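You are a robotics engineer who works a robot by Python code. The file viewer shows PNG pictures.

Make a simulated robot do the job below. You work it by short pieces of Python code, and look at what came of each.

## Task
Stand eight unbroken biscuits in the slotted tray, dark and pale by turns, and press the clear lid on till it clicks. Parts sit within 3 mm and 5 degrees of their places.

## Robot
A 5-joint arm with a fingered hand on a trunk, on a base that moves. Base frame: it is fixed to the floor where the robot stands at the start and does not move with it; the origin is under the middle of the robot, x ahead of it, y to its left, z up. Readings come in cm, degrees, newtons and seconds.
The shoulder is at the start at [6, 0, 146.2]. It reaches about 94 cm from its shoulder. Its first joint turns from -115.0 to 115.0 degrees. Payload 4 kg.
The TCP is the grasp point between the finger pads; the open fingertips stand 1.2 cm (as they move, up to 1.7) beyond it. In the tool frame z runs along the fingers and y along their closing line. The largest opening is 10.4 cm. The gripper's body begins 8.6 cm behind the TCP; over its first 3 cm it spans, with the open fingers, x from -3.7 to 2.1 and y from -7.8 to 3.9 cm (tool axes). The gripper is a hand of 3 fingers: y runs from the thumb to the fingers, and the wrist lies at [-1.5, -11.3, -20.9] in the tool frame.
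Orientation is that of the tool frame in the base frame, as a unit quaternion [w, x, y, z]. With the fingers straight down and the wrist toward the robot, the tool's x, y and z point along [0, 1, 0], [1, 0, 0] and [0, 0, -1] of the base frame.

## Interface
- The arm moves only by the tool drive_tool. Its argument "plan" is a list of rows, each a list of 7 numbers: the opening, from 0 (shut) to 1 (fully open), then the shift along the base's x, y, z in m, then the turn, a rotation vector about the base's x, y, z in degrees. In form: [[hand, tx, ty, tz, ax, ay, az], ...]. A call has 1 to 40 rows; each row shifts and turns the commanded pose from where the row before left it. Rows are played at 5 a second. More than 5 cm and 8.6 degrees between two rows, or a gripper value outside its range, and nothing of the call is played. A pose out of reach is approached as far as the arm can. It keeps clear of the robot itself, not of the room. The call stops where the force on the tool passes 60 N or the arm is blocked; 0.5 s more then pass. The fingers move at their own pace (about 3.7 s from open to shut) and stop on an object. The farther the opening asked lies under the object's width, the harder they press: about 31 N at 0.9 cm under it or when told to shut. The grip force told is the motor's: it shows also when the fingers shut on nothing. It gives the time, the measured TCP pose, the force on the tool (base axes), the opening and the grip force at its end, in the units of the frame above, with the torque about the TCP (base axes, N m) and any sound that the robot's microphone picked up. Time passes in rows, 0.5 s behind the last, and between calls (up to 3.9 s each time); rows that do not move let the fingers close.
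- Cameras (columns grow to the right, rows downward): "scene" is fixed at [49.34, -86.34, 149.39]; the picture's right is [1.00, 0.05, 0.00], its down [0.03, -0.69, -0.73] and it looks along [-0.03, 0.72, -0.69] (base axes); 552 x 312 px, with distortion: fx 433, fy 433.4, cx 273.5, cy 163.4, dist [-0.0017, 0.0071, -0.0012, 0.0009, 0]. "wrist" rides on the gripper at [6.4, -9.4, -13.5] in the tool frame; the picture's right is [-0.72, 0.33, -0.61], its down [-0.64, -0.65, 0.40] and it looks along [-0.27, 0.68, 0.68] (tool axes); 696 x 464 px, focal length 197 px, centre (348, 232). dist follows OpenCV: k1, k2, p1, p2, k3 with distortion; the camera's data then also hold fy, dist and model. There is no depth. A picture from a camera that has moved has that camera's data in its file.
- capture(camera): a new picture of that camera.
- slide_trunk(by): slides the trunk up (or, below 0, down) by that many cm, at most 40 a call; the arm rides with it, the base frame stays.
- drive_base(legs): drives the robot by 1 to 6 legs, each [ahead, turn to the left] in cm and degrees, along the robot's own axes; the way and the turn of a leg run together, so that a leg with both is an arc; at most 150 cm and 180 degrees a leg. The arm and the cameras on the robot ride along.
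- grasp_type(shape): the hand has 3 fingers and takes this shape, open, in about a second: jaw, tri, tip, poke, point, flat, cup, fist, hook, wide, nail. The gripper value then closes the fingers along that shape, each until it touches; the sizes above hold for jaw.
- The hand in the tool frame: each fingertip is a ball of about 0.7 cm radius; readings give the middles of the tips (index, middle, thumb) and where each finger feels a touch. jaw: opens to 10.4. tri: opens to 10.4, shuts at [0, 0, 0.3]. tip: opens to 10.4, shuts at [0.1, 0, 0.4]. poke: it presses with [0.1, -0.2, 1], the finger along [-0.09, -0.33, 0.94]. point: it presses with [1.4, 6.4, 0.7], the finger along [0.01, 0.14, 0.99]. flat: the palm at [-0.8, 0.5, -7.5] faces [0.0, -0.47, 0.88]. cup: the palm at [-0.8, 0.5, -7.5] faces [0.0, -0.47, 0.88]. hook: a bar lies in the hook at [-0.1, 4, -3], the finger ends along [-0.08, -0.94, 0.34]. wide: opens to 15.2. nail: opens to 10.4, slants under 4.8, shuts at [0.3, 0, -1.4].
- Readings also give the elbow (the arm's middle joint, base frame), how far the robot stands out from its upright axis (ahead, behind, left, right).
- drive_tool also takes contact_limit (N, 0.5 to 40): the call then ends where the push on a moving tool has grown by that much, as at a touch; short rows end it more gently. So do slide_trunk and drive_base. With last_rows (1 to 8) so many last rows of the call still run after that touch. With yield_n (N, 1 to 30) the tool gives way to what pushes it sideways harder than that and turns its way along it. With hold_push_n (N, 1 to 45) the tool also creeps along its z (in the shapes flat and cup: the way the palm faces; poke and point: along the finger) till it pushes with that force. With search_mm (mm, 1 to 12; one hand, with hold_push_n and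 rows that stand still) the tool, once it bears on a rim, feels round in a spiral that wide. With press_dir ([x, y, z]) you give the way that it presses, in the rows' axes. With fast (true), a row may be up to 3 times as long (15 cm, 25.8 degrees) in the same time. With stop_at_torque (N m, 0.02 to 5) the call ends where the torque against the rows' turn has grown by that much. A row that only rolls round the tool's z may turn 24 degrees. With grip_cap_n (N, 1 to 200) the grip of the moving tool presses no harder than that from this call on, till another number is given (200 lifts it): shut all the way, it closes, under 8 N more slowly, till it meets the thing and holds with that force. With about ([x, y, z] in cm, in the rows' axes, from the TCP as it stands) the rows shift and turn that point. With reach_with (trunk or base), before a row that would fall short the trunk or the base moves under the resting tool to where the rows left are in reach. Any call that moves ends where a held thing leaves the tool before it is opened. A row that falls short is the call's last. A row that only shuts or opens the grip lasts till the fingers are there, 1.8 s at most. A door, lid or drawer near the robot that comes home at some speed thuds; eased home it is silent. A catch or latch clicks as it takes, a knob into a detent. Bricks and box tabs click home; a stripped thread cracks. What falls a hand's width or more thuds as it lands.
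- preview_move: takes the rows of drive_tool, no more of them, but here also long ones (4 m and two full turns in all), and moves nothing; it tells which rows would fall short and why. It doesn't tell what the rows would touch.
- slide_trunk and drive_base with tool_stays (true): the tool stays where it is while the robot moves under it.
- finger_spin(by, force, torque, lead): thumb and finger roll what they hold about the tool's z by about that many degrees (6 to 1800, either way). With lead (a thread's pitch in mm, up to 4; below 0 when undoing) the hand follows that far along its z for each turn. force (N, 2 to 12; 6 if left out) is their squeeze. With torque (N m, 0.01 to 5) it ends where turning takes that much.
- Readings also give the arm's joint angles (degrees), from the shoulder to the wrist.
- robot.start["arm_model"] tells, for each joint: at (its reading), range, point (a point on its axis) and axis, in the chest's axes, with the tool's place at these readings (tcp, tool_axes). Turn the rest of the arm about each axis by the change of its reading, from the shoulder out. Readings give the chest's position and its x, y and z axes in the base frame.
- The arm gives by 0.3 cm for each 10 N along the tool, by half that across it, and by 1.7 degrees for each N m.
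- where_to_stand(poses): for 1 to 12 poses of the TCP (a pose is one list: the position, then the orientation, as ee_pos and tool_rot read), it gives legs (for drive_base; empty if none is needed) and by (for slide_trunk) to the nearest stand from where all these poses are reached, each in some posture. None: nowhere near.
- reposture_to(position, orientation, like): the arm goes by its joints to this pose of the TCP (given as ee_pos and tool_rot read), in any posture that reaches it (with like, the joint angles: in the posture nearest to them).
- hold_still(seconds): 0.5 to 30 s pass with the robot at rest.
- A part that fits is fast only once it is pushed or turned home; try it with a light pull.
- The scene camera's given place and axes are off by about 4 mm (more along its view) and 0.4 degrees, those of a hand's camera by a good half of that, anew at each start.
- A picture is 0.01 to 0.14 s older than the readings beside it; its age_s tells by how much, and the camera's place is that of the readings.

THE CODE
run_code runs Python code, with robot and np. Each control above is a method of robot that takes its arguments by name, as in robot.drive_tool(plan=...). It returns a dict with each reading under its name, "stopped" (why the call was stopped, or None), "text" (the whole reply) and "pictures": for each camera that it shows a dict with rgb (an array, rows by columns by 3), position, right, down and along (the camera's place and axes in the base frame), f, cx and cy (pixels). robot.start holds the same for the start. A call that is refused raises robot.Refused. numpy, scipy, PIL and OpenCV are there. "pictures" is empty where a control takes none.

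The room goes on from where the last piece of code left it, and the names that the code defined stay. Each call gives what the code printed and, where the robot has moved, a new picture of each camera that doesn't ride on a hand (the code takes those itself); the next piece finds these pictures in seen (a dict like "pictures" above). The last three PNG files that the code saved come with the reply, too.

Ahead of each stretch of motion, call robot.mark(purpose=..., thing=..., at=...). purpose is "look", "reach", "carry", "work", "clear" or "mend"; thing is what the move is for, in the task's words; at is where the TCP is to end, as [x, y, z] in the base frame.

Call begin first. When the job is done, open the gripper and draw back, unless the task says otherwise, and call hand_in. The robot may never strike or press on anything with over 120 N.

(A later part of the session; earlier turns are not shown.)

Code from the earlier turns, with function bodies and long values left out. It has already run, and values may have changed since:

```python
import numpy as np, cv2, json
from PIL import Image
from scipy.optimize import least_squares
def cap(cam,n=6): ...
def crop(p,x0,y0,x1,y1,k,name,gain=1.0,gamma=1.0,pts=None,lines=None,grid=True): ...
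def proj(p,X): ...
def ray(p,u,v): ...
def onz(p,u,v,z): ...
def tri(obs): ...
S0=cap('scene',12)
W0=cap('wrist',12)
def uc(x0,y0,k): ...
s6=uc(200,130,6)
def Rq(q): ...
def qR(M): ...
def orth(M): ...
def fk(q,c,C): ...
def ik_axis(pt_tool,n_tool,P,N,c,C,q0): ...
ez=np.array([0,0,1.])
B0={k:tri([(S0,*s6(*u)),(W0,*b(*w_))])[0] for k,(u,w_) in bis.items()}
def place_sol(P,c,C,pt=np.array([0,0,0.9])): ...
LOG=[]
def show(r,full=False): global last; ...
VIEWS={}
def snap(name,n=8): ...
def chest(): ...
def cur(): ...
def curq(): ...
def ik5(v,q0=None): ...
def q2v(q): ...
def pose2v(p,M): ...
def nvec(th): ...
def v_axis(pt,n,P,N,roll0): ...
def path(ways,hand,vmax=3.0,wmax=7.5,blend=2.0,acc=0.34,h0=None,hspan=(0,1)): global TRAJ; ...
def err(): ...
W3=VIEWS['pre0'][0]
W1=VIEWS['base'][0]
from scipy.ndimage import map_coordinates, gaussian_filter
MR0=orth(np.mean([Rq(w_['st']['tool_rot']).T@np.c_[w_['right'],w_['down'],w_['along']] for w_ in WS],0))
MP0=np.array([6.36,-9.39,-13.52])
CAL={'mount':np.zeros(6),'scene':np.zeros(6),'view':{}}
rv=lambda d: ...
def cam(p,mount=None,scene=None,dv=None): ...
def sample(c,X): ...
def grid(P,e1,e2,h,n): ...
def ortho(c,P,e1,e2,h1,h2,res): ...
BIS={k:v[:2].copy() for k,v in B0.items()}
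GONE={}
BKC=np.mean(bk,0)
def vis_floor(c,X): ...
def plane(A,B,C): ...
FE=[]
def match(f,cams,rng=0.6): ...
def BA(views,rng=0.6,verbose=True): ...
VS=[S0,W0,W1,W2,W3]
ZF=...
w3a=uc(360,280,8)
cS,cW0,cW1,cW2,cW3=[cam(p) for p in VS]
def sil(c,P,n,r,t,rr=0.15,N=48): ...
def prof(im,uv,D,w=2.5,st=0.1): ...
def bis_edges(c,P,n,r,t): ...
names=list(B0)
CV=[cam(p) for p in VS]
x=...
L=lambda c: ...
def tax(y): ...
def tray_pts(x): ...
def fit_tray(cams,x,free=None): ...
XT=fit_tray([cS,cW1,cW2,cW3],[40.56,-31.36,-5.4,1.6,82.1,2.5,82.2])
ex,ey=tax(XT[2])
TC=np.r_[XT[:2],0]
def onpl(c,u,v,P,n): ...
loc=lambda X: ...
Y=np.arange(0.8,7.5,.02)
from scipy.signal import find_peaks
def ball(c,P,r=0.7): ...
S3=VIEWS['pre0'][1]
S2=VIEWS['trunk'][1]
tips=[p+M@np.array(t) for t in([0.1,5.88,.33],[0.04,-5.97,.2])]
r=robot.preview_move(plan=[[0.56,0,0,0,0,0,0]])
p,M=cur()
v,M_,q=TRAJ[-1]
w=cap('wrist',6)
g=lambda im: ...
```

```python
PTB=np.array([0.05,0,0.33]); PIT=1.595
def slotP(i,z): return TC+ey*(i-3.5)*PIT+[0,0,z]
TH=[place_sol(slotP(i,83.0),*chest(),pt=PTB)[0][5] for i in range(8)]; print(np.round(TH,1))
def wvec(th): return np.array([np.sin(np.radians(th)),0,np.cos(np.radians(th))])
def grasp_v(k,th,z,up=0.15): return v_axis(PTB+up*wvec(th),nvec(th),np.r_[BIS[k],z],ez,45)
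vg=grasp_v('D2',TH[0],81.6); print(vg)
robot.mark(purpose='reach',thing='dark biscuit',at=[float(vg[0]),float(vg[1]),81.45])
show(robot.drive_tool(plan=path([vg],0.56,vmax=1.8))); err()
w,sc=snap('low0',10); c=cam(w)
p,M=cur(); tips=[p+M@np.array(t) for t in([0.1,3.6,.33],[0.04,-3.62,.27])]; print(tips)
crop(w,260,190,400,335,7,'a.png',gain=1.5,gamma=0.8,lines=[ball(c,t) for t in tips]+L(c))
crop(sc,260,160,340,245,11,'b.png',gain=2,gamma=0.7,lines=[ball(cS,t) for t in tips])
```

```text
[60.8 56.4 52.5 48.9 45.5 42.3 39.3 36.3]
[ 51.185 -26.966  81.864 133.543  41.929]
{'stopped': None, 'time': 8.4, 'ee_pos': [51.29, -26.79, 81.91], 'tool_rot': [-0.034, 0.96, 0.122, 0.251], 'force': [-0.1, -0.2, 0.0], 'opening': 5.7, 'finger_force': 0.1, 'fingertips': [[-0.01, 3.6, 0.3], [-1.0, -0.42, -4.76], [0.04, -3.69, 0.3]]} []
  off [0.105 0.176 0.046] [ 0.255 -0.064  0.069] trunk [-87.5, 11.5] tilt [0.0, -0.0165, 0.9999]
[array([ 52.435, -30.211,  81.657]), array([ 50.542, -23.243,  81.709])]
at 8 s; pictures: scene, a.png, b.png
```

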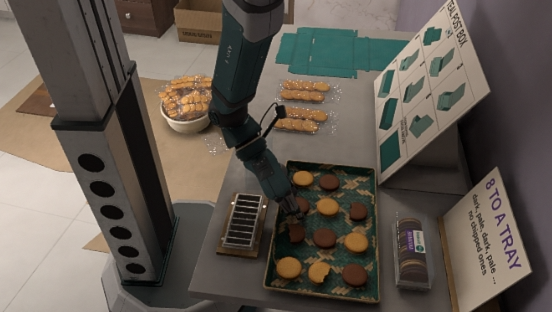

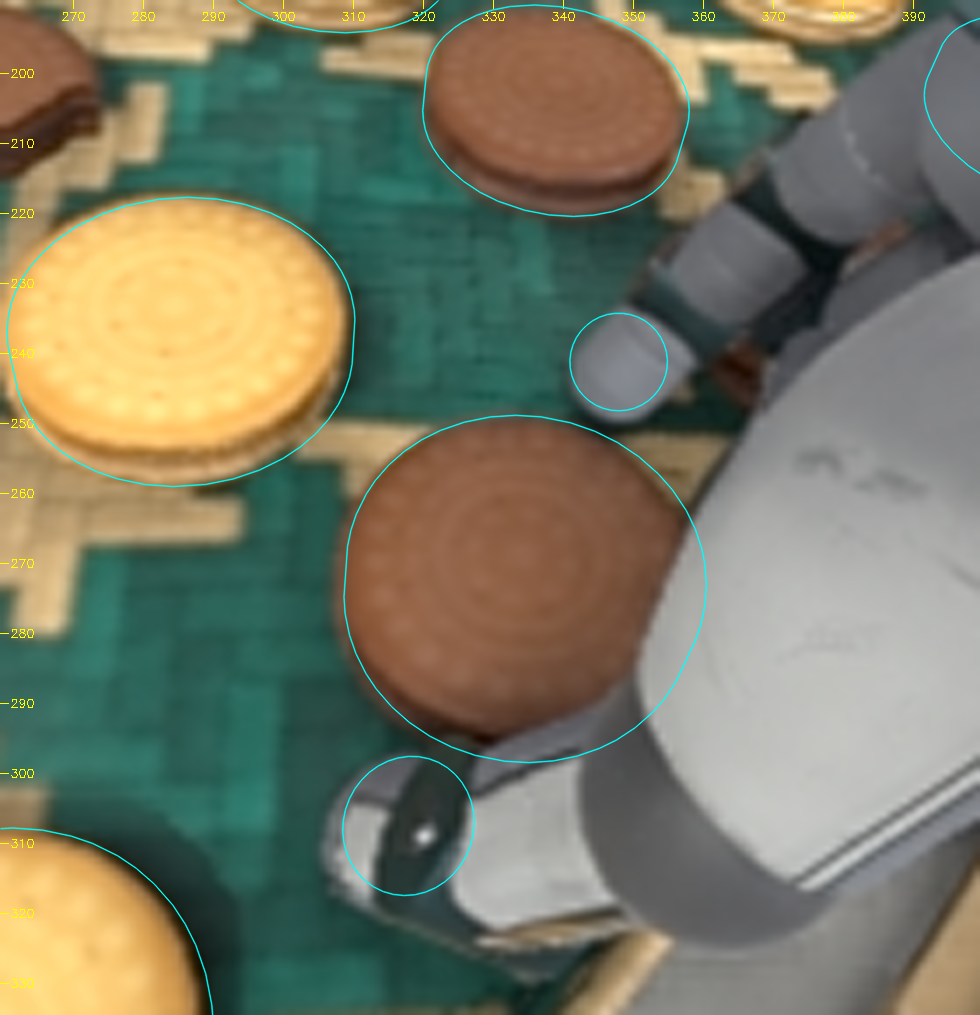

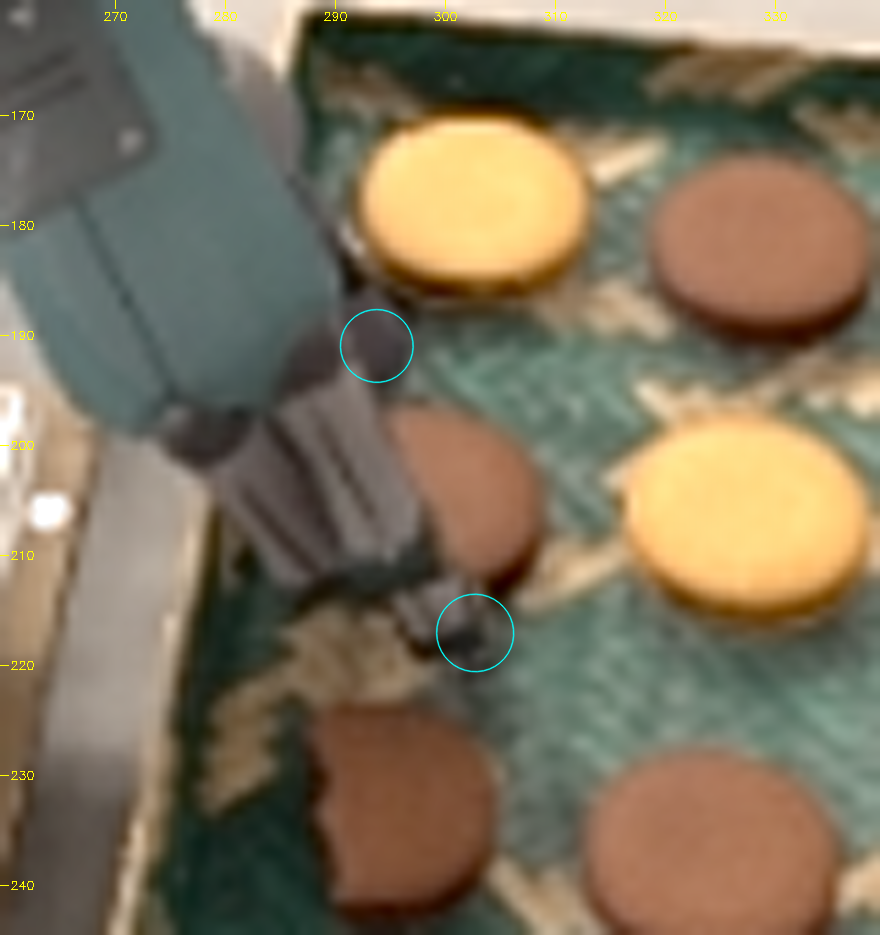

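```python
import inspect
FE=[f for f in FE if f['kind']!='floor']
for i in np.arange(-8,8.1,1.6):
    for j in np.arange(-14,14.1,1.65): FE.append(dict(X=np.r_[BKC,ZF]+i*ex+j*ey,e=(ex,ey),h=1.1,kind='floor'))
for k,u in {'C1':(940,482),'C2':(566,618),'C3':(722,850)}.items(): BIS[k]=onz(cS,*s6(*u),81.35)[:2]
BKC=np.mean([onz(cS,*s6(*u),81.8)[:2] for u in [(524,184),(1048,234),(1074,1028),(386,940)]],0)
W4=w; VS.append(W4)
for rg in(0.5,0.4): ZF=BA(VS,rg)
def refit_bis(views,names):
    x=np.r_[2.3,80.45,81.5,np.concatenate([BIS[k] for k in names])]; CV=[cam(p) for p in views]
    for it in range(2):
        E=[(ci,j,np.array(e)) for ci,c in enumerate(CV) for j,k in enumerate(names) if GONE.get(k,1e9)>c['st']['time'] for e in [bis_edges(c,np.r_[x[3+2*j:5+2*j],(x[1]+x[2])/2],ez,x[0],x[2]-x[1])] if len(e)>3]
        def res(x):
            o=[]
            for ci,j,e in E:
                uv,D=sil(CV[ci],np.r_[x[3+2*j:5+2*j],(x[1]+x[2])/2],ez,x[0],x[2]-x[1]); i=e[:,0].astype(int); o.append((uv[i]*D[i]).sum(1)-e[:,1])
            return np.concatenate(o)
        r=least_squares(res,x,loss='cauchy',f_scale=.25,max_nfev=10); x=r.x
    print(x[:3],np.median(abs(r.fun)),len(r.fun))
    for j,k in enumerate(names): BIS[k]=x[3+2*j:5+2*j]; print(k,BIS[k],end=' ')
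    print()
refit_bis(VS,names); cS=cam(S0)
XT=fit_tray([cam(p) for p in VS if p is not W0],XT)
```

```text
n 76 floor 32 [(62, 0.04), (64, 0.03), (69, 0.03), (59, 0.03), (45, 0.04), (41, 0.03)]
mount [-0.396  0.217  0.01  -0.244  0.044  0.149] [0.087 0.091 0.181 0.09  0.082 0.087]
scene [ 0.459 -0.329  0.477 -0.103 -0.335  0.271] [0.236 0.175 0.221 0.072 0.137 0.109]
ZF 80.46871906249484 0.13566943601867362
[[ 0.031 -0.032 -0.006  0.011  0.093 -0.032]
 [-0.059 -0.018  0.019  0.01  -0.017 -0.073]
 [ 0.005  0.055  0.02   0.018  0.002  0.02 ]
 [ 0.065  0.034 -0.018  0.029 -0.031  0.047]
 [-0.046 -0.042 -0.018 -0.08  -0.051 -0.042]]
n 75 floor 31 [(61, 0.05), (64, 0.04), (68, 0.03), (60, 0.03), (44, 0.03), (39, 0.03)]
mount [-0.382  0.225 -0.    -0.26   0.053  0.134] [0.087 0.091 0.181 0.091 0.083 0.087]
scene [ 0.487 -0.325  0.418 -0.101 -0.351  0.287] [0.236 0.176 0.221 0.073 0.138 0.108]
ZF 80.46943895727115 0.13602917329656827
[[ 0.031 -0.029 -0.006  0.013  0.089 -0.031]
 [-0.057 -0.018  0.02   0.009 -0.016 -0.068]
 [ 0.005  0.052  0.017  0.024  0.003  0.026]
 [ 0.065  0.033 -0.017  0.031 -0.026  0.047]
 [-0.048 -0.041 -0.017 -0.082 -0.039 -0.049]]
[ 2.296 80.573 81.594] 0.19210572260897152 986
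P1 [ 52.389 -19.018] D1 [ 58.123 -19.827] D2 [ 51.504 -26.89 ] P2 [ 57.522 -26.938] D3 [ 56.659 -34.786] P3 [ 62.566 -35.612] P4 [ 49.865 -41.851] D4 [ 61.655 -42.699] 
tray [ 40.533 -31.408  -5.368   1.591  82.077   2.566  82.119] [(136, 0.1), (136, 0.1), (105, 0.13), (58, 0.08), (28, 0.1)]
at 8 s; pictures: none, as the robot has not moved
```

```python
ex,ey=tax(XT[2]); TC=np.r_[XT[:2],0]
vg=grasp_v('D2',TH[0],81.05)
show(robot.drive_tool(plan=path([vg],0.56,vmax=0.14,acc=1),contact_limit=2.0),True); err()
p,M=cur(); print([p+M@np.array(t) for t in([0.1,3.6,.33],[0.04,-3.62,.27])])
```

```text
time: 9.7
ee_pos: [51.28, -26.99, 81.75]
tool_rot: [-0.032, 0.96, 0.121, 0.25]
force: [0.3, 0.0, -0.4]
moment: [-0.02, -0.03, -0.03]
opening: 5.91
finger_force: 0.1
shape: tip
fingertips: [[-0.01, 3.6, 0.3], [-1.0, -0.42, -4.76], [0.04, -3.69, 0.3]]
joint angles: [43.3, 87.9, 0.0, 112.5, 0.0, -66.7, 42.0]
elbow: [43.58, -23.49, 133.96]
joints allow a turn about the tool's z of: [0.0, 0.0]
trunk travel left (down, up): [-87.7, 11.3]
robot x, y, heading: [12.65, -0.02, -0.1]
stands out: [40.4, 28.6, 32.6, 33.4]
chest position: [12.88, -2.24, 136.6]
chest axes: [[1.0, 0.0002, 0.0001], [-0.0002, 0.9999, 0.0165], [-0.0001, -0.0165, 0.9999]]
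stopped in row 4: the force on the tool changed by as much as was asked; the commanded pose now lies on the row's line, as far along as the tool got
  off [ 0.119 -0.012  0.436] [ 0.05   0.022 -0.046] trunk [-87.7, 11.3] tilt [-0.0001, -0.0165, 0.9999]
[array([ 52.415, -30.415,  81.507]), array([ 50.542, -23.442,  81.537])]
at 10 s; pictures: scene
```

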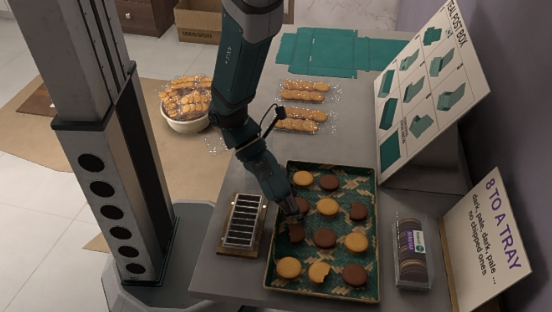

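```python
w,sc=snap('low0b',10); c=cam(w)
p,M=cur(); tips=[p+M@np.array(t) for t in([0.1,3.6,.33],[0.04,-3.62,.27])]
LB=lambda c,ks=None:[np.vstack([u,u[:1]]) for k in (ks or names) if k not in GONE for u in [sil(c,np.r_[BIS[k],81.07],ez,2.3,1.05)[0]]]
crop(w,260,190,400,335,7,'a.png',gain=1.5,gamma=0.8,lines=[ball(c,t) for t in tips]+LB(c))
crop(sc,260,160,340,245,11,'b.png',gain=2,gamma=0.7,lines=[ball(cS,t) for t in tips])
def locate(w,refs=None,verbose=True):
    """pose correction of one wrist view from the mapped features"""
    views=[w]+(refs or [S0,W1,W3,W4]); cams={i:cam(p) for i,p in enumerate(views)}; X=[];U=[]
    for f in FE:
        if f['kind']=='label': continue
        if not sample(cams[0],f['X'][None])[1][0]: continue
        o=match(f,cams,0.4)
        if 0 in o and len(o)>1:
            n=np.cross(*f['e']); X.append(np.mean([onpl(cams[i],*o[i],f['X'],n) for i in o if i],0)); U.append(o[0])
    X=np.array(X);U=np.array(U)
    if len(X)<4: print('few',len(X)); return np.zeros(6)
    r=least_squares(lambda d:np.r_[((proj(cam(w,dv=d),X)-U)/.2).ravel(),d/np.r_[[.15]*3,[.12]*3]],np.zeros(6),loss='soft_l1')
    CAL['view'][w['st']['time']]=r.x
    if verbose: print('locate',len(X),r.x,np.median(abs(r.fun))*.2,'tcp',w['st']['ee_pos']+r.x[:3])
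    return r.x
locate(w); print(W4['st']['ee_pos']+CAL['view'][W4['st']['time']][:3])
```

```text
locate 46 [-0.094  0.048 -0.018  0.052 -0.029  0.03 ] 0.06861183440651075 tcp [ 51.186 -26.942  81.732]
[ 51.242 -26.831  81.893]
at 10 s; pictures: a.png, b.png
```

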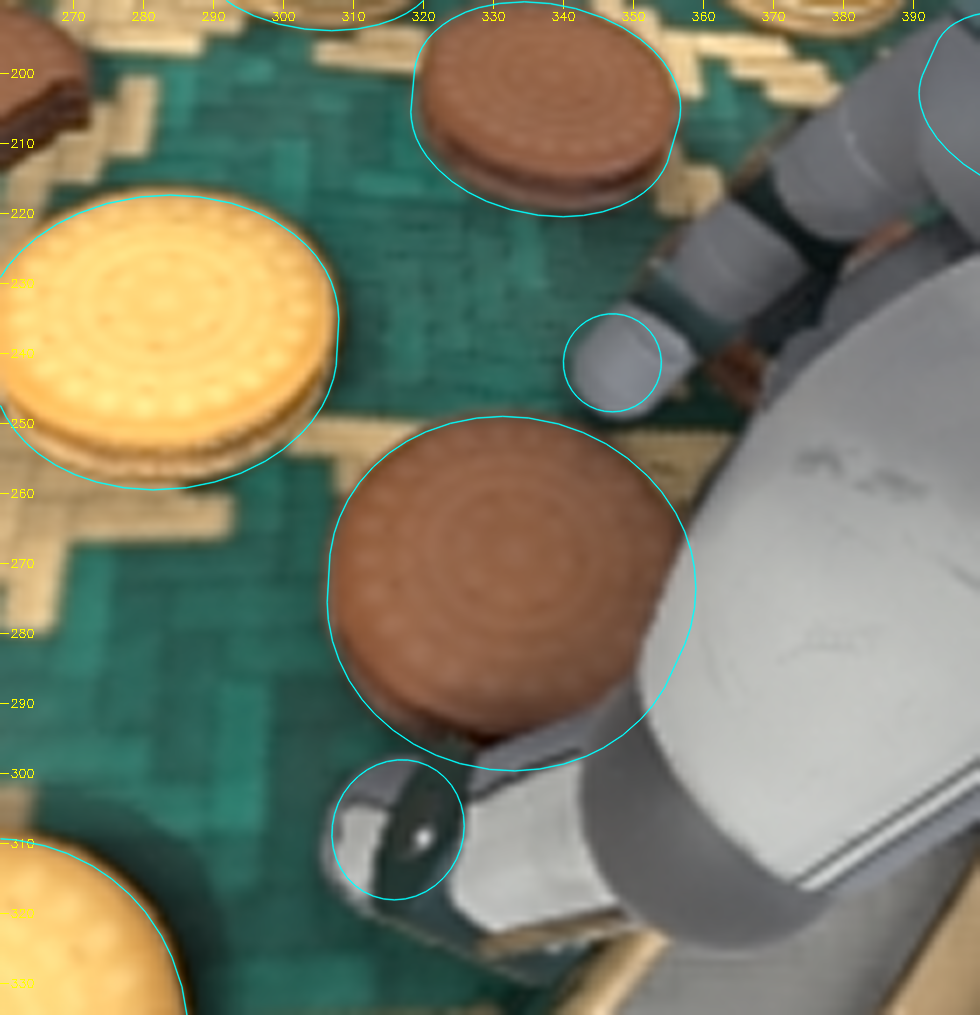

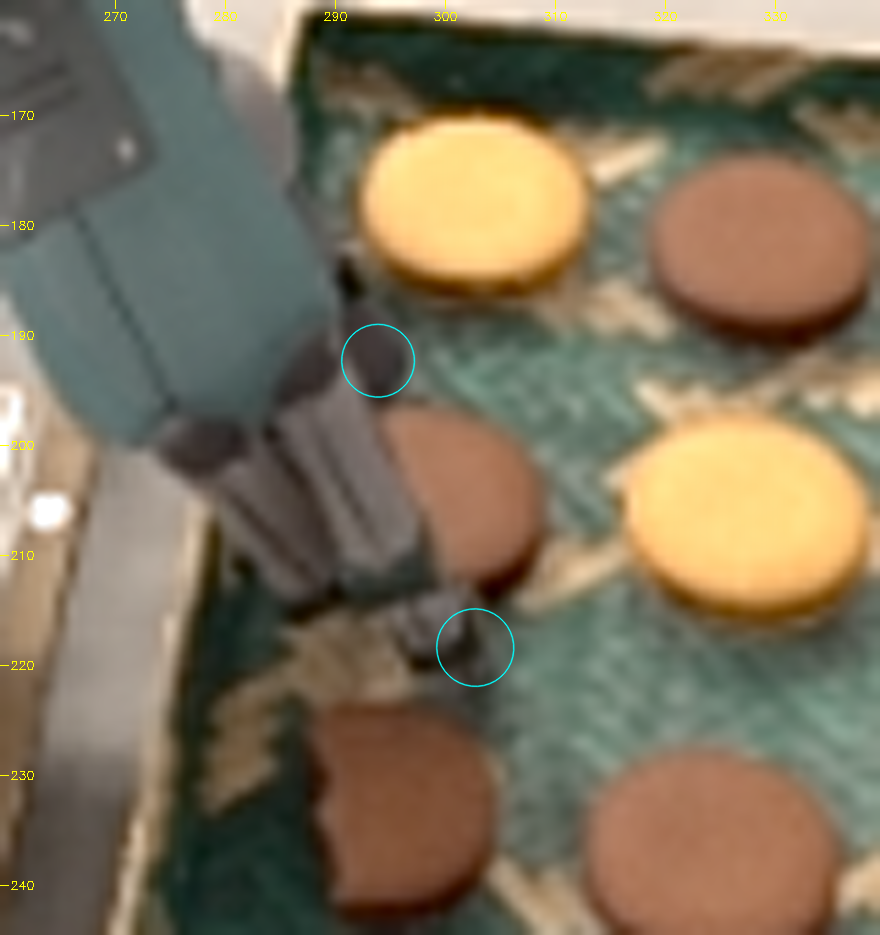

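```python
def cur():
    d=CAL['view'].get(LOG[-1]['time'],np.zeros(6))
    return np.array(LOG[-1]['ee_pos'])+d[:3],rv(d[3:])@Rq(LOG[-1]['tool_rot'])
show(robot.drive_tool(plan=path([vg],0.56,vmax=0.12,acc=1),contact_limit=3.0),True); err()
w,sc=snap('low0c',8); locate(w)
p,M=cur(); print([p+M@np.array(t) for t in([0.1,3.6,.33],[0.04,-3.62,.27])])
```

```text
time: 10.7
ee_pos: [51.19, -26.95, 81.84]
tool_rot: [-0.032, 0.96, 0.121, 0.25]
force: [0.0, 0.7, 0.4]
moment: [0.02, -0.01, 0.01]
opening: 5.91
finger_force: 0.1
shape: tip
fingertips: [[-0.01, 3.6, 0.3], [-1.0, -0.42, -4.76], [0.04, -3.69, 0.3]]
joint angles: [43.3, 87.9, 0.0, 112.6, 0.0, -66.8, 42.0]
elbow: [43.58, -23.49, 133.96]
joints allow a turn about the tool's z of: [0.0, 0.0]
trunk travel left (down, up): [-87.7, 11.3]
robot x, y, heading: [12.65, -0.02, -0.1]
stands out: [40.4, 28.6, 32.6, 33.4]
chest position: [12.89, -2.24, 136.61]
chest axes: [[1.0, 0.0002, 0.0], [-0.0002, 0.9999, 0.0165], [0.0, -0.0165, 0.9999]]
stopped in row 3: the force on the tool changed by as much as was asked; the commanded pose now lies on the row's line, as far along as the tool got
  off [0.029 0.028 0.526] [ 0.05   0.028 -0.041] trunk [-87.7, 11.3] tilt [0.0, -0.0165, 0.9999]
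locate 44 [-0.065  0.054 -0.11   0.078 -0.044  0.057] 0.07559769754907188 tcp [ 51.125 -26.896  81.73 ]
[array([ 52.263, -30.32 ,  81.483]), array([ 50.384, -23.349,  81.521])]
at 11 s; pictures: scene
```

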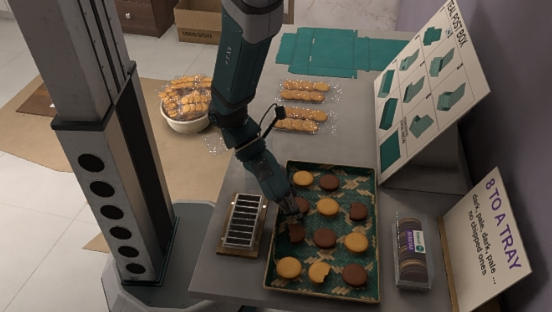

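```python
t2=uc(200,60,11); p2,M2=np.array(S2['st']['ee_pos']),Rq(S2['st']['tool_rot'])
for nm,u,x_ in(('mid PIP',(683,650),-1.5),('mid DIP',(577,645),-1.2),('mid tip',(515,555),-1),('th IP',(462,672),.2),('th tip',(479,751),0.04),('ix tip',(903,738),.1),('ix DIP',(855,660),.4)):
    print(nm,M2.T@(onpl(cS,*t2(*u),p2+M2[:,0]*x_,M2[:,0])-p2))
show(robot.drive_tool(plan=[[0.56,0,0,-0.001,0,0,0]]+[[0.56,0,0,0,0,0,0]]*2),True)
```

```text
mid PIP [-1.5    3.26  -2.864]
mid DIP [-1.2    0.125 -2.939]
mid tip [-1.    -0.581 -4.817]
th IP [ 0.2   -5.416 -1.704]
th tip [ 0.04  -5.921  0.031]
ix tip [0.1   5.856 0.168]
ix DIP [ 0.4    5.236 -1.343]
time: 11.7
ee_pos: [51.31, -26.98, 81.67]
tool_rot: [-0.032, 0.96, 0.121, 0.25]
force: [0.2, -0.4, 2.0]
mean force: [-0.58, -0.45, 2.18]
moment: [-0.01, 0.0, -0.02]
opening: 5.89
finger_force: 0.1
shape: tip
fingertips: [[-0.01, 3.6, 0.3], [-1.0, -0.42, -4.76], [0.04, -3.69, 0.3]]
touch: [[-0.44, 3.92, 1.13], -, [-0.52, -3.97, 1.13]]
joint angles: [43.2, 88.0, 0.0, 112.3, 0.0, -66.6, 42.1]
elbow: [43.58, -23.49, 133.96]
joints allow a turn about the tool's z of: [0.0, 0.0]
trunk travel left (down, up): [-87.7, 11.3]
robot x, y, heading: [12.65, -0.02, -0.1]
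stands out: [40.5, 28.6, 32.6, 33.4]
chest position: [12.89, -2.24, 136.61]
chest axes: [[1.0, 0.0001, 0.0001], [-0.0001, 0.9999, 0.0165], [-0.0001, -0.0165, 0.9999]]
at 12 s; pictures: scene
```

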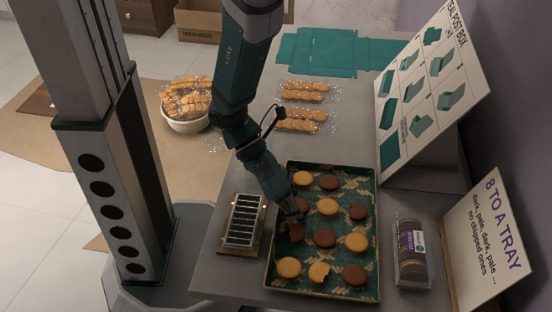

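```python
show(robot.drive_tool(plan=[[0,0,0,0.0005,0,0,0],[0,0,0,0,0,0,0]],grip_cap_n=6),True)
w,sc=snap('grip0',8); locate(w); c=cam(w)
crop(w,260,190,400,335,7,'a.png',gain=1.5,gamma=0.8,lines=LB(c))
```

```text
time: 13.4
ee_pos: [51.3, -26.83, 81.66]
tool_rot: [-0.033, 0.96, 0.121, 0.25]
force: [-0.3, -0.3, 2.5]
moment: [0.08, 0.05, 0.02]
opening: 3.89
finger_force: 2.9
shape: tip
fingertips: [[0.0, 2.61, 0.46], [-0.77, -0.4, -5.34], [0.1, -2.99, 0.29]]
touch: [[0.11, 2.07, 0.47], -, [-0.04, -2.67, 0.55]]
joint angles: [43.2, 87.9, 0.0, 112.5, 0.0, -66.7, 42.1]
elbow: [43.58, -23.49, 133.96]
joints allow a turn about the tool's z of: [0.0, 0.0]
trunk travel left (down, up): [-87.7, 11.3]
robot x, y, heading: [12.65, -0.02, -0.1]
stands out: [40.2, 28.6, 32.6, 33.3]
chest position: [12.89, -2.23, 136.61]
chest axes: [[1.0, 0.0001, 0.0001], [-0.0001, 0.9999, 0.0165], [-0.0001, -0.0165, 0.9999]]
locate 44 [-0.13   0.009  0.033  0.038 -0.015  0.063] 0.06575376375293729 tcp [ 51.17  -26.821  81.693]
at 13 s; pictures: scene, a.png
```

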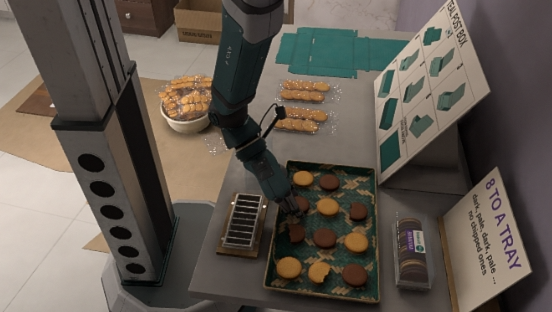

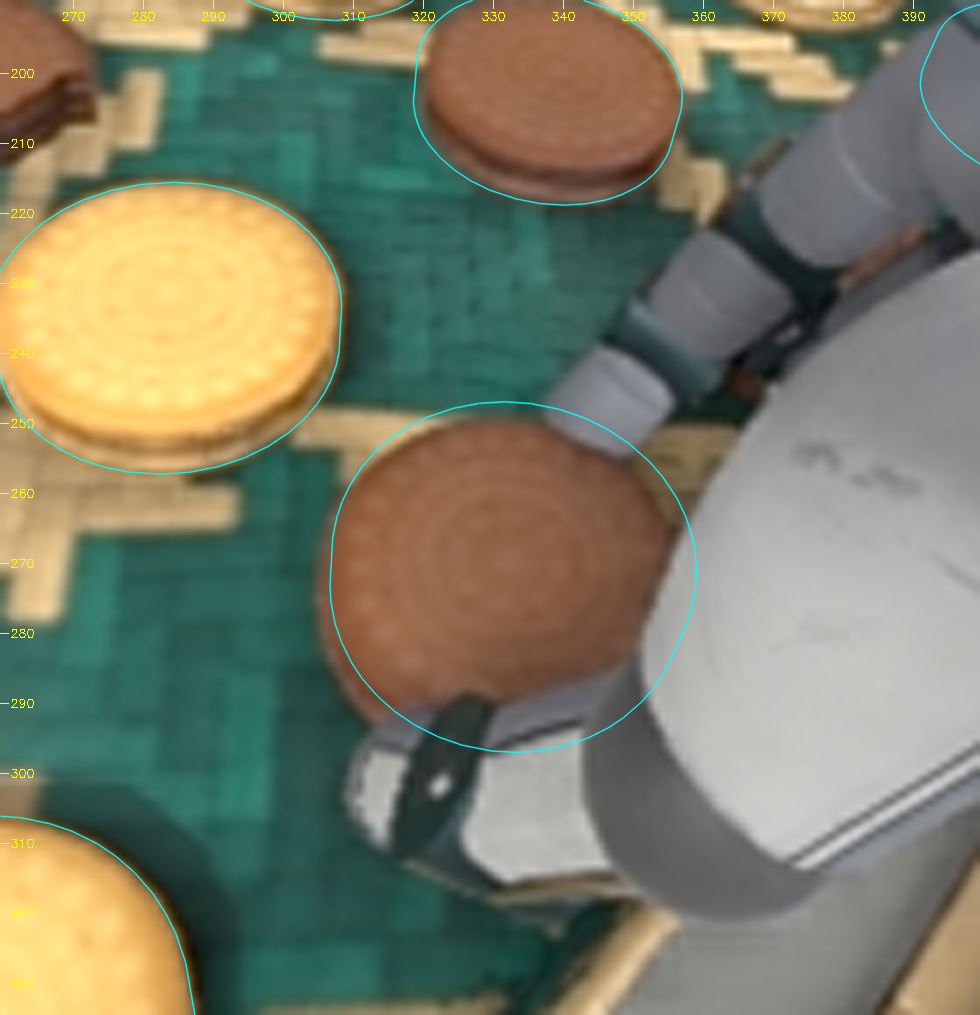

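```python
p,M=cur(); HB=M.T@(np.r_[BIS['D2'],81.05]-p); HB[1]=-0.3; HN=M.T@ez; print(HB,HN)
GONE['D2']=LOG[-1]['time']+0.01
vp=v_axis(HB,HN,slotP(0,82.9),ey,-60); print(vp)
robot.mark(purpose='carry',thing='dark biscuit',at=[float(x) for x in vp[:3]])
v0=pose2v(p,M)
show(robot.drive_tool(plan=path([v0+[0,0,3,0,0]],0,vmax=1.2)),True); err()
w,sc=snap('lift0',8); locate(w); c=cam(w); p,M=cur()
LH=lambda c:[np.vstack([u,u[:1]]) for u in [sil(c,p+M@HB,M@HN,2.3,1.05)[0]]]
crop(w,280,220,390,325,8,'a.png',gain=1.5,gamma=0.8,lines=LH(c))
crop(sc,260,160,340,245,11,'b.png',gain=2,gamma=0.7,lines=LH(cam(sc)))
```

```text
[-0.046 -0.3    0.71 ] [ 0.488 -0.003 -0.873]
[ 40.364 -36.355  83.214 111.233 -70.773]
time: 14.9
ee_pos: [51.18, -26.87, 84.54]
tool_rot: [-0.032, 0.96, 0.121, 0.25]
force: [0.2, -0.4, 0.6]
moment: [-0.02, -0.02, 0.02]
opening: 4.15
finger_force: 4.2
shape: tip
fingertips: [[0.0, 2.61, 0.46], [-0.87, -0.23, -5.53], [-0.06, -3.0, 0.28]]
touch: [[0.07, 2.15, 0.41], -, [0.09, -2.41, 0.33]]
joint angles: [43.2, 83.1, 0.0, 117.6, 0.0, -67.0, 42.1]
elbow: [43.75, -23.28, 136.62]
joints allow a turn about the tool's z of: [0.0, 0.0]
trunk travel left (down, up): [-87.7, 11.3]
robot x, y, heading: [12.65, -0.02, -0.1]
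stands out: [40.1, 28.6, 32.6, 33.5]
chest position: [12.91, -2.24, 136.61]
chest axes: [[1.0, 0.0002, -0.0001], [-0.0002, 0.9999, 0.0165], [0.0001, -0.0165, 0.9999]]
  off [ 0.01  -0.049 -0.153] [-0.147  0.001 -0.142] trunk [-87.7, 11.3] tilt [0.0001, -0.0165, 0.9999]
locate 51 [-0.054 -0.013  0.084  0.065 -0.046  0.07 ] 0.05913284265706409 tcp [ 51.126 -26.883  84.624]
at 15 s; pictures: scene, a.png, b.png
```

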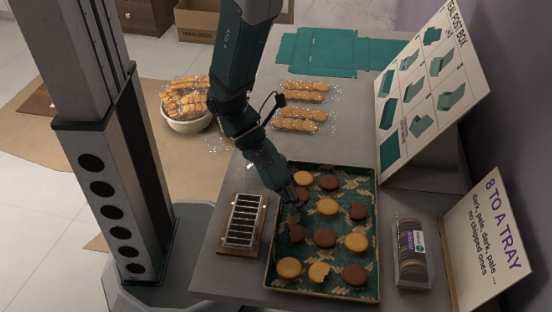

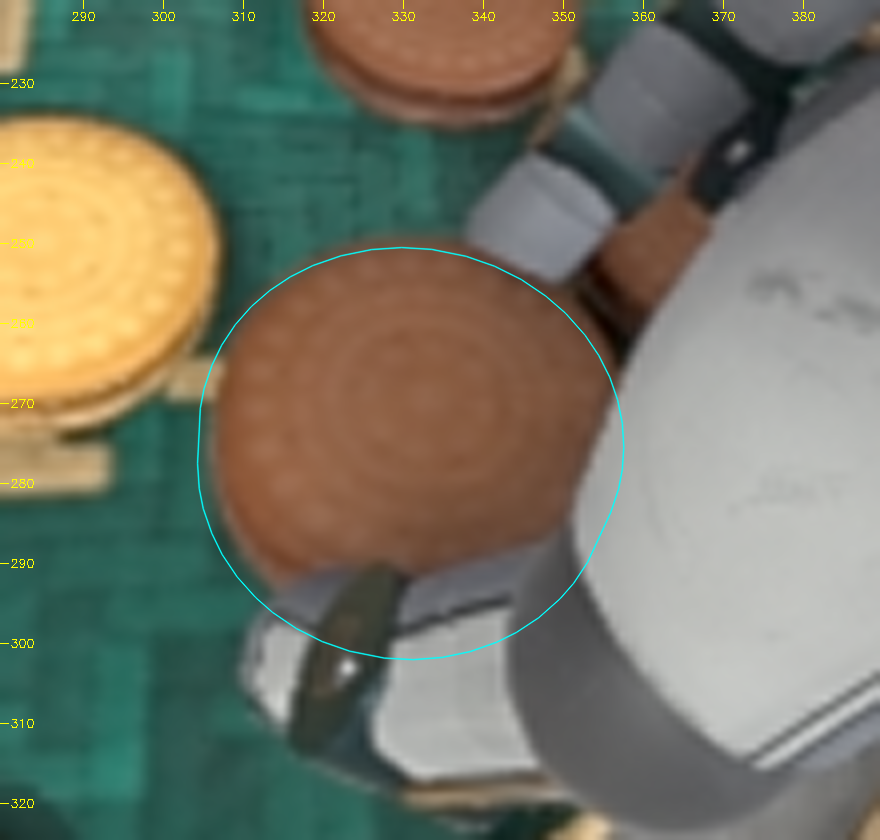

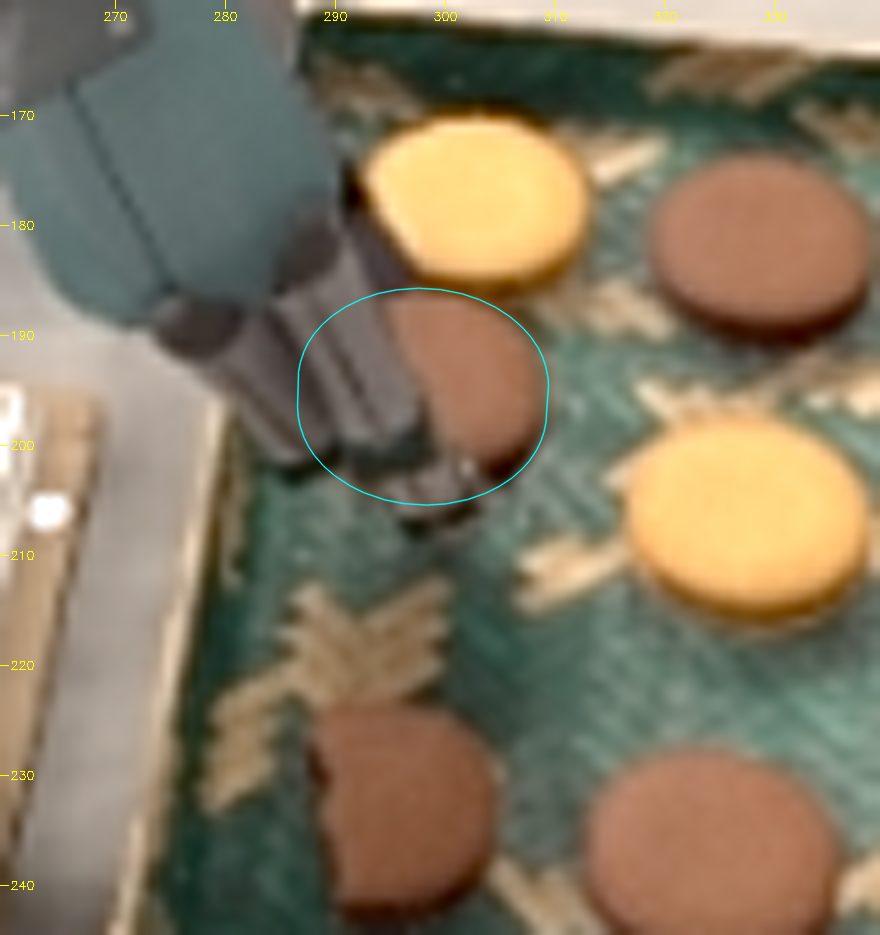

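```python
import time
ZB=81.05; TB=1.08
def tpose(w):
    d=CAL['view'].get(w['st']['time'],np.zeros(6)); return np.array(w['st']['ee_pos'])+d[:3],rv(d[3:])@Rq(w['st']['tool_rot'])
def tcam(w):
    o=dict(w); o['position']=MP0+CAL['mount'][:3]; o['right'],o['down'],o['along']=(MR0@rv(CAL['mount'][3:])).T; return o
GG=np.arange(-2.1,2.101,0.06); GX,GY=np.meshgrid(GG,GG); GM=np.hypot(GX,GY)<2.06
def face(w,P,Mb):
    X=P+Mb[:,2]*TB/2+GX[...,None]*Mb[:,0]+GY[...,None]*Mb[:,1]; uv=proj(tcam(w),X.reshape(-1,3))
    if 'lg' not in w:
        im=w['avg']; w['lg']=np.log(gaussian_filter(im.sum(-1),.5)+10); ch=(im[...,0]-im[...,2])/(im.sum(-1)+10)
        w['bm']=cv2.erode((ch>0.11).astype(np.uint8),np.ones((5,5),np.uint8))
    return map_coordinates(w['lg'],[uv[:,1],uv[:,0]],order=1).reshape(GX.shape),(map_coordinates(w['bm'],[uv[:,1],uv[:,0]],order=0).reshape(GX.shape)>0)&GM
def hp(v,m):
    for _ in range(2): v=v-gaussian_filter(v*m,3)/(gaussian_filter(m*1.,3)+1e-6)
    return v
def inhand(wref,k,w,x0=None,dbg=None):
    p,M=tpose(wref); P0=M.T@(np.r_[BIS[k],ZB]-p); n0=M.T@ez; e2=np.array([0,1,0.])-n0*n0[1]; e2/=np.linalg.norm(e2); M0=np.c_[np.cross(e2,n0),e2,n0]
    A,mA=face(wref,P0,M0); pose=lambda x:(P0+M0@x[:3],M0@rv(x[3:]))
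    def ncc(x):
        B,mB=face(w,*pose(x)); m=mA&mB; return np.corrcoef(hp(A,m)[m],hp(B,m)[m])[0,1]
    if x0 is None: x0=max((np.r_[i,j,0,0,0,0] for i in np.arange(-.4,.41,.08) for j in np.arange(-.64,.65,.08)),key=ncc)
    x=x0
    for it in range(2):
        m=mA&face(w,*pose(x))[1]; a_=hp(A,m)[m]; a_/=a_.std()
        def res(x):
            b_=hp(face(w,*pose(x))[0],m)[m]; return b_/b_.std()-a_
        r=least_squares(lambda y:res(y-1),x+1,diff_step=[.01]*3+[.2]*3,x_scale=[.03]*3+[1]*3,loss='soft_l1',f_scale=.5); x=r.x-1
    sd=np.sqrt(np.diag(np.linalg.inv(r.jac.T@r.jac)))*r.fun.std()*3
    P,Mb=pose(x); print('inhand d',x,'sd',sd,'ncc %.2f'%ncc(x),'\n   P',P,'n',Mb[:,2],'theta %.1f'%np.degrees(np.arctan2(-Mb[2,2],Mb[0,2])))
    if dbg:
        im=np.hstack([hp(A,m)*m,hp(face(w,P,Mb)[0],m)*m]); Image.fromarray(np.clip(128+im/im.std()*35,0,255).astype(np.uint8)).resize((852,426),Image.BICUBIC).save(dbg)
    return P,Mb[:,2],x
t=time.time(); w2=cap('wrist',24); w2['st']=w['st']; print(time.time()-t)
for ref in('low0','low0b','low0c'):
    inhand(VIEWS[ref][0],'D2',w2,dbg='c.png')
print('grip'); inhand(VIEWS['low0b'][0],'D2',VIEWS['grip0'][0])
print('null'); inhand(VIEWS['low0b'][0],'D2',VIEWS['low0'][0]); print(time.time()-t)
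```

```text
10.412283420562744
inhand d [-0.023 -0.262  0.284 -0.045 -0.88   0.633] sd [0.005 0.02  0.03  0.283 0.296 0.146] ncc 0.94 
   P [-0.046 -0.139  0.616] n [ 0.503 -0.002 -0.864] theta 59.8
inhand d [ 0.052 -0.141  0.073 -0.173 -1.087  0.404] sd [0.005 0.019 0.029 0.267 0.275 0.138] ncc 0.94 
   P [-0.063 -0.111  0.663] n [ 0.505  0.001 -0.863] theta 59.7
inhand d [ 0.095 -0.208  0.071 -0.471 -0.786  0.563] sd [0.006 0.021 0.031 0.289 0.299 0.151] ncc 0.93 
   P [-0.059 -0.119  0.665] n [ 0.501  0.006 -0.866] theta 59.9
grip
inhand d [-0.011 -0.167  0.073 -0.137 -1.021  0.028] sd [0.006 0.022 0.034 0.322 0.331 0.167] ncc 0.92 
   P [-0.008 -0.138  0.695] n [ 0.504  0.001 -0.864] theta 59.7
null
inhand d [ 0.081  0.118 -0.189  0.198 -0.538 -0.071] sd [0.004 0.013 0.019 0.198 0.239 0.113] ncc 0.96 
   P [-0.216  0.148  0.878] n [ 0.497 -0.005 -0.868] theta 60.2
12.399223804473877
at 15 s; pictures: c.png
```

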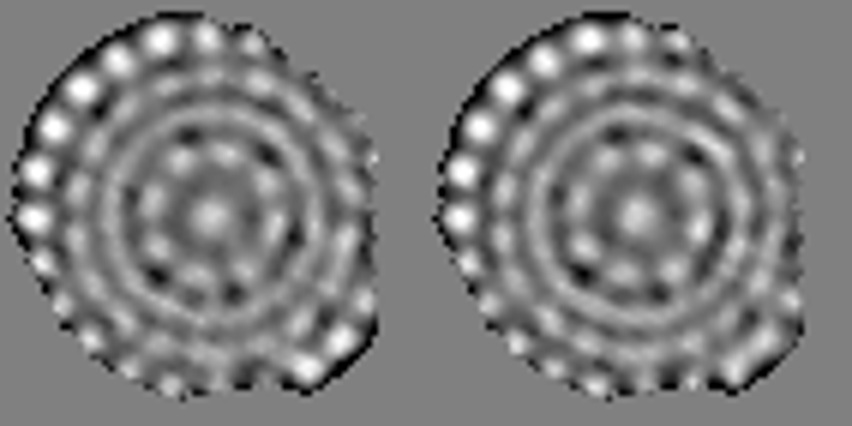

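```python
HB=np.array([-0.058,-0.12,0.655]); HN=np.array([.503,0.002,-.864]); HN/=np.linalg.norm(HN)
HP=np.array([[0,3.3,.3],[0,-3.3,.3],[-1.5,3.3,-2.8],[-1.2,0.1,-2.9],[-3.7,3.9,-8.6],[-3.7,-4,-8.6],[2.1,3.9,-8.6],[2.1,-7.8,-9],[6,-9.2,-13.5],[-1.5,-11.3,-20.9]])
def lows(): print('lowest hand pts',np.min([[(v[:3]+M_@h)[2] for h in HP] for v,M_,q in TRAJ],0),'rows',len(TRAJ),'q',np.min([t[2] for t in TRAJ],0),np.max([t[2] for t in TRAJ],0))
va=v_axis(HB,HN,slotP(0,85.15),ey,-60)
v0=pose2v(*cur()); vm=v0+(va-v0)*0.25; vm[2]=87.2; vn=v0+(va-v0)*0.93; vn[2]=87.0
rows=path([vm,vn,va],0,wmax=8.2); lows(); print(robot.preview_move(plan=rows)['text'])
show(robot.drive_tool(plan=rows)); err()
w,sc=snap('above0',14)
crop(w,0,0,696,464,2,'a.png')
crop(sc,170,130,320,280,7,'b.png',gain=1.6,gamma=0.8)
```

```text
lowest hand pts [84.699 84.536 86.743 86.892 90.863 90.668 87.894 88.233 87.143 97.372] rows 16 q [ 43.597  80.193 114.581 -94.714 -71.838] [ 54.647  93.495 122.797 -67.902  39.212]
every row is in reach
fingertips at the last pose, as now bent (base frame): [[43.5, -36.2, 85.1], [41.1, -31.2, 88.9], [38.0, -35.6, 85.2]]
{'stopped': None, 'time': 18.5, 'ee_pos': [40.35, -36.0, 85.4], 'tool_rot': [0.335, 0.636, 0.588, -0.371], 'force': [-0.5, 0.6, -0.3], 'opening': 4.15, 'finger_force': 6.1, 'fingertips': [[0.0, 2.61, 0.46], [-0.98, -0.21, -5.77], [0.15, -3.06, 0.29]]} [('touch', [[0.14, 2.12, 0.34], None, [0.09, -2.49, 0.36]])]
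  off [ 0.162  0.384 -0.028] [-0.193 -0.075  0.428] trunk [-87.7, 11.3] tilt [0.0, -0.0166, 0.9999]
at 18 s; pictures: scene, a.png, b.png
```

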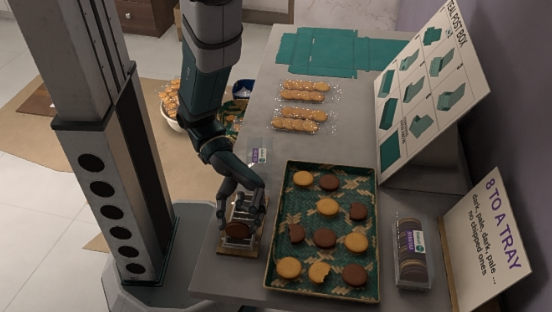

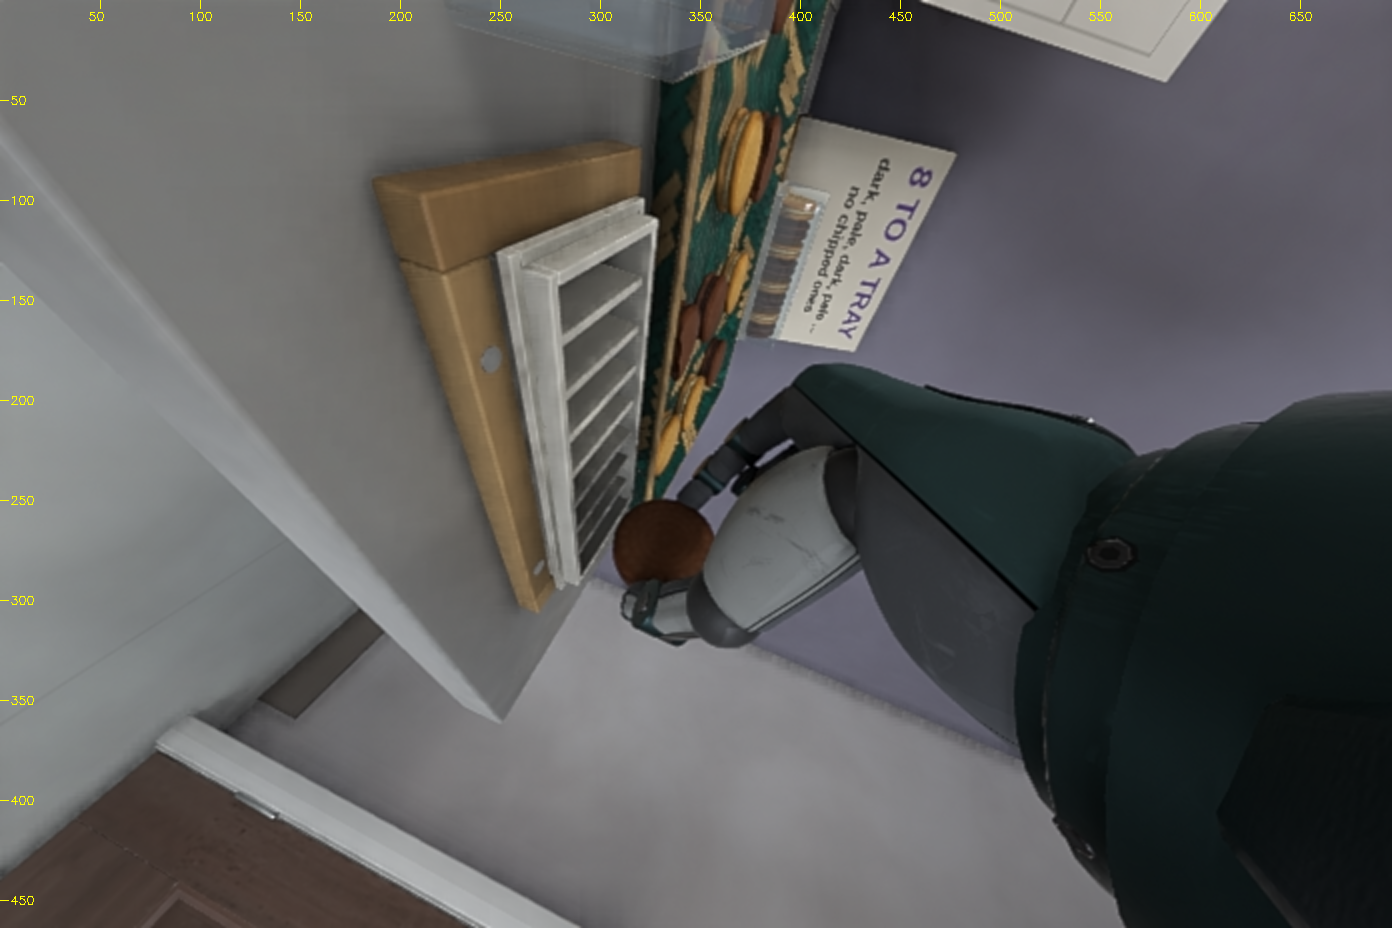

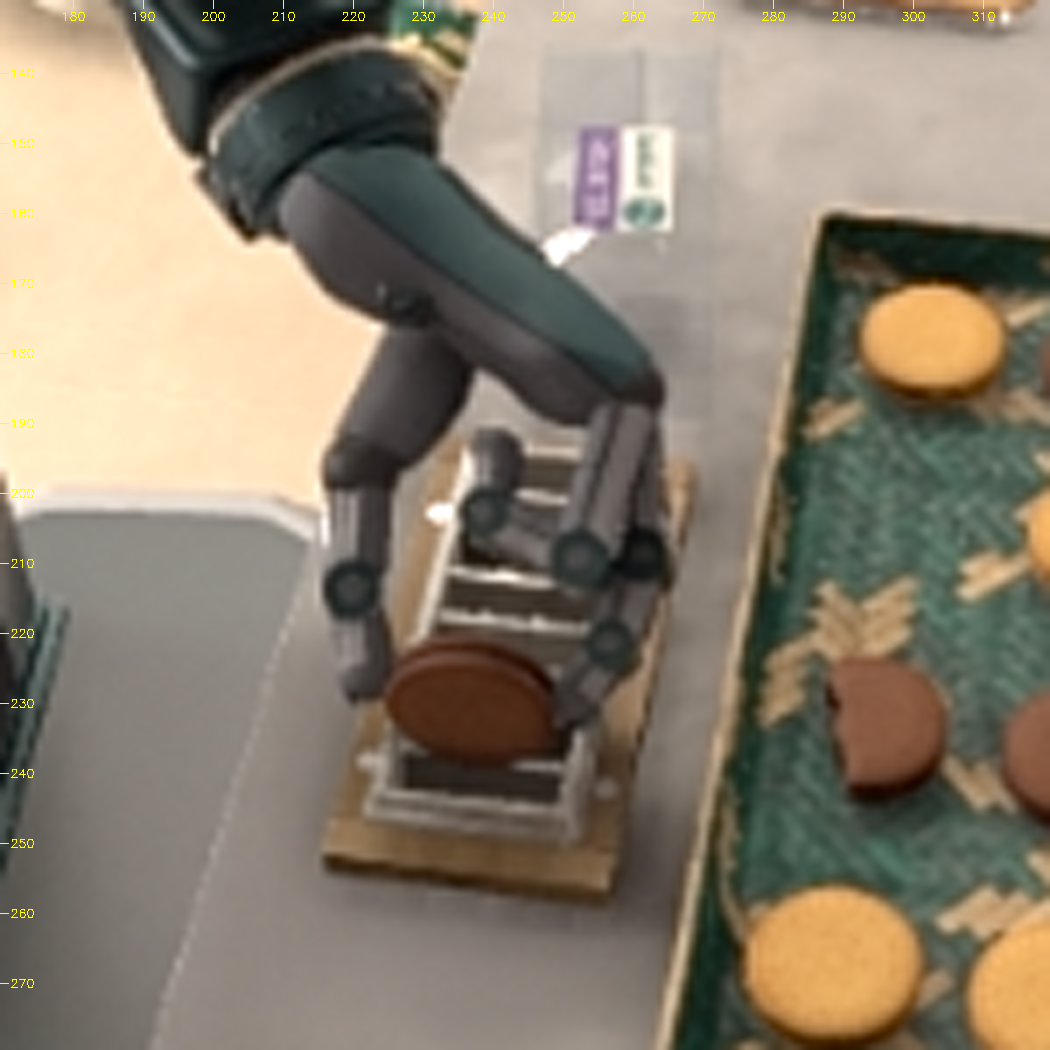

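```python
W5,S5=VIEWS['above0']; HB,HN,xh=inhand(VIEWS['low0b'][0],'D2',W5)
VS.append(W5); ZF=BA(VS,0.5)
crop(W5,180,60,345,200,8,'a.png',gain=1.35,gamma=1.1)
crop(W5,225,180,370,320,8,'b.png',gain=1.35,gamma=1.0,pts=proj(cam(W5),tray_pts(XT)[0][:91:4]))
```

```text
inhand d [ 0.029 -0.17   0.131  0.025 -1.436 -0.193] sd [0.014 0.048 0.074 0.707 0.77  0.371] ncc 0.73 
   P [-0.014 -0.141  0.624] n [ 0.51  -0.002 -0.86 ] theta 59.3
n 76 floor 31 [(59, 0.04), (63, 0.04), (67, 0.03), (60, 0.03), (44, 0.03), (40, 0.03), (14, 0.02)]
mount [-0.303  0.254  0.077 -0.284  0.134  0.172] [0.055 0.08  0.083 0.07  0.056 0.077]
scene [ 0.494 -0.305  0.367 -0.116 -0.295  0.339] [0.211 0.15  0.177 0.073 0.135 0.087]
ZF 80.41412625205876 0.07803399777835669
[[ 0.029 -0.02  -0.006  0.018  0.11  -0.018]
 [-0.05  -0.024  0.023  0.014  0.004 -0.058]
 [ 0.014  0.046  0.017  0.028  0.032  0.033]
 [ 0.062  0.036 -0.016  0.013 -0.04   0.051]
 [-0.05  -0.043 -0.018 -0.103 -0.042 -0.047]
 [-0.009  0.002 -0.001 -0.013 -0.088 -0.001]]
at 18 s; pictures: a.png, b.png
```

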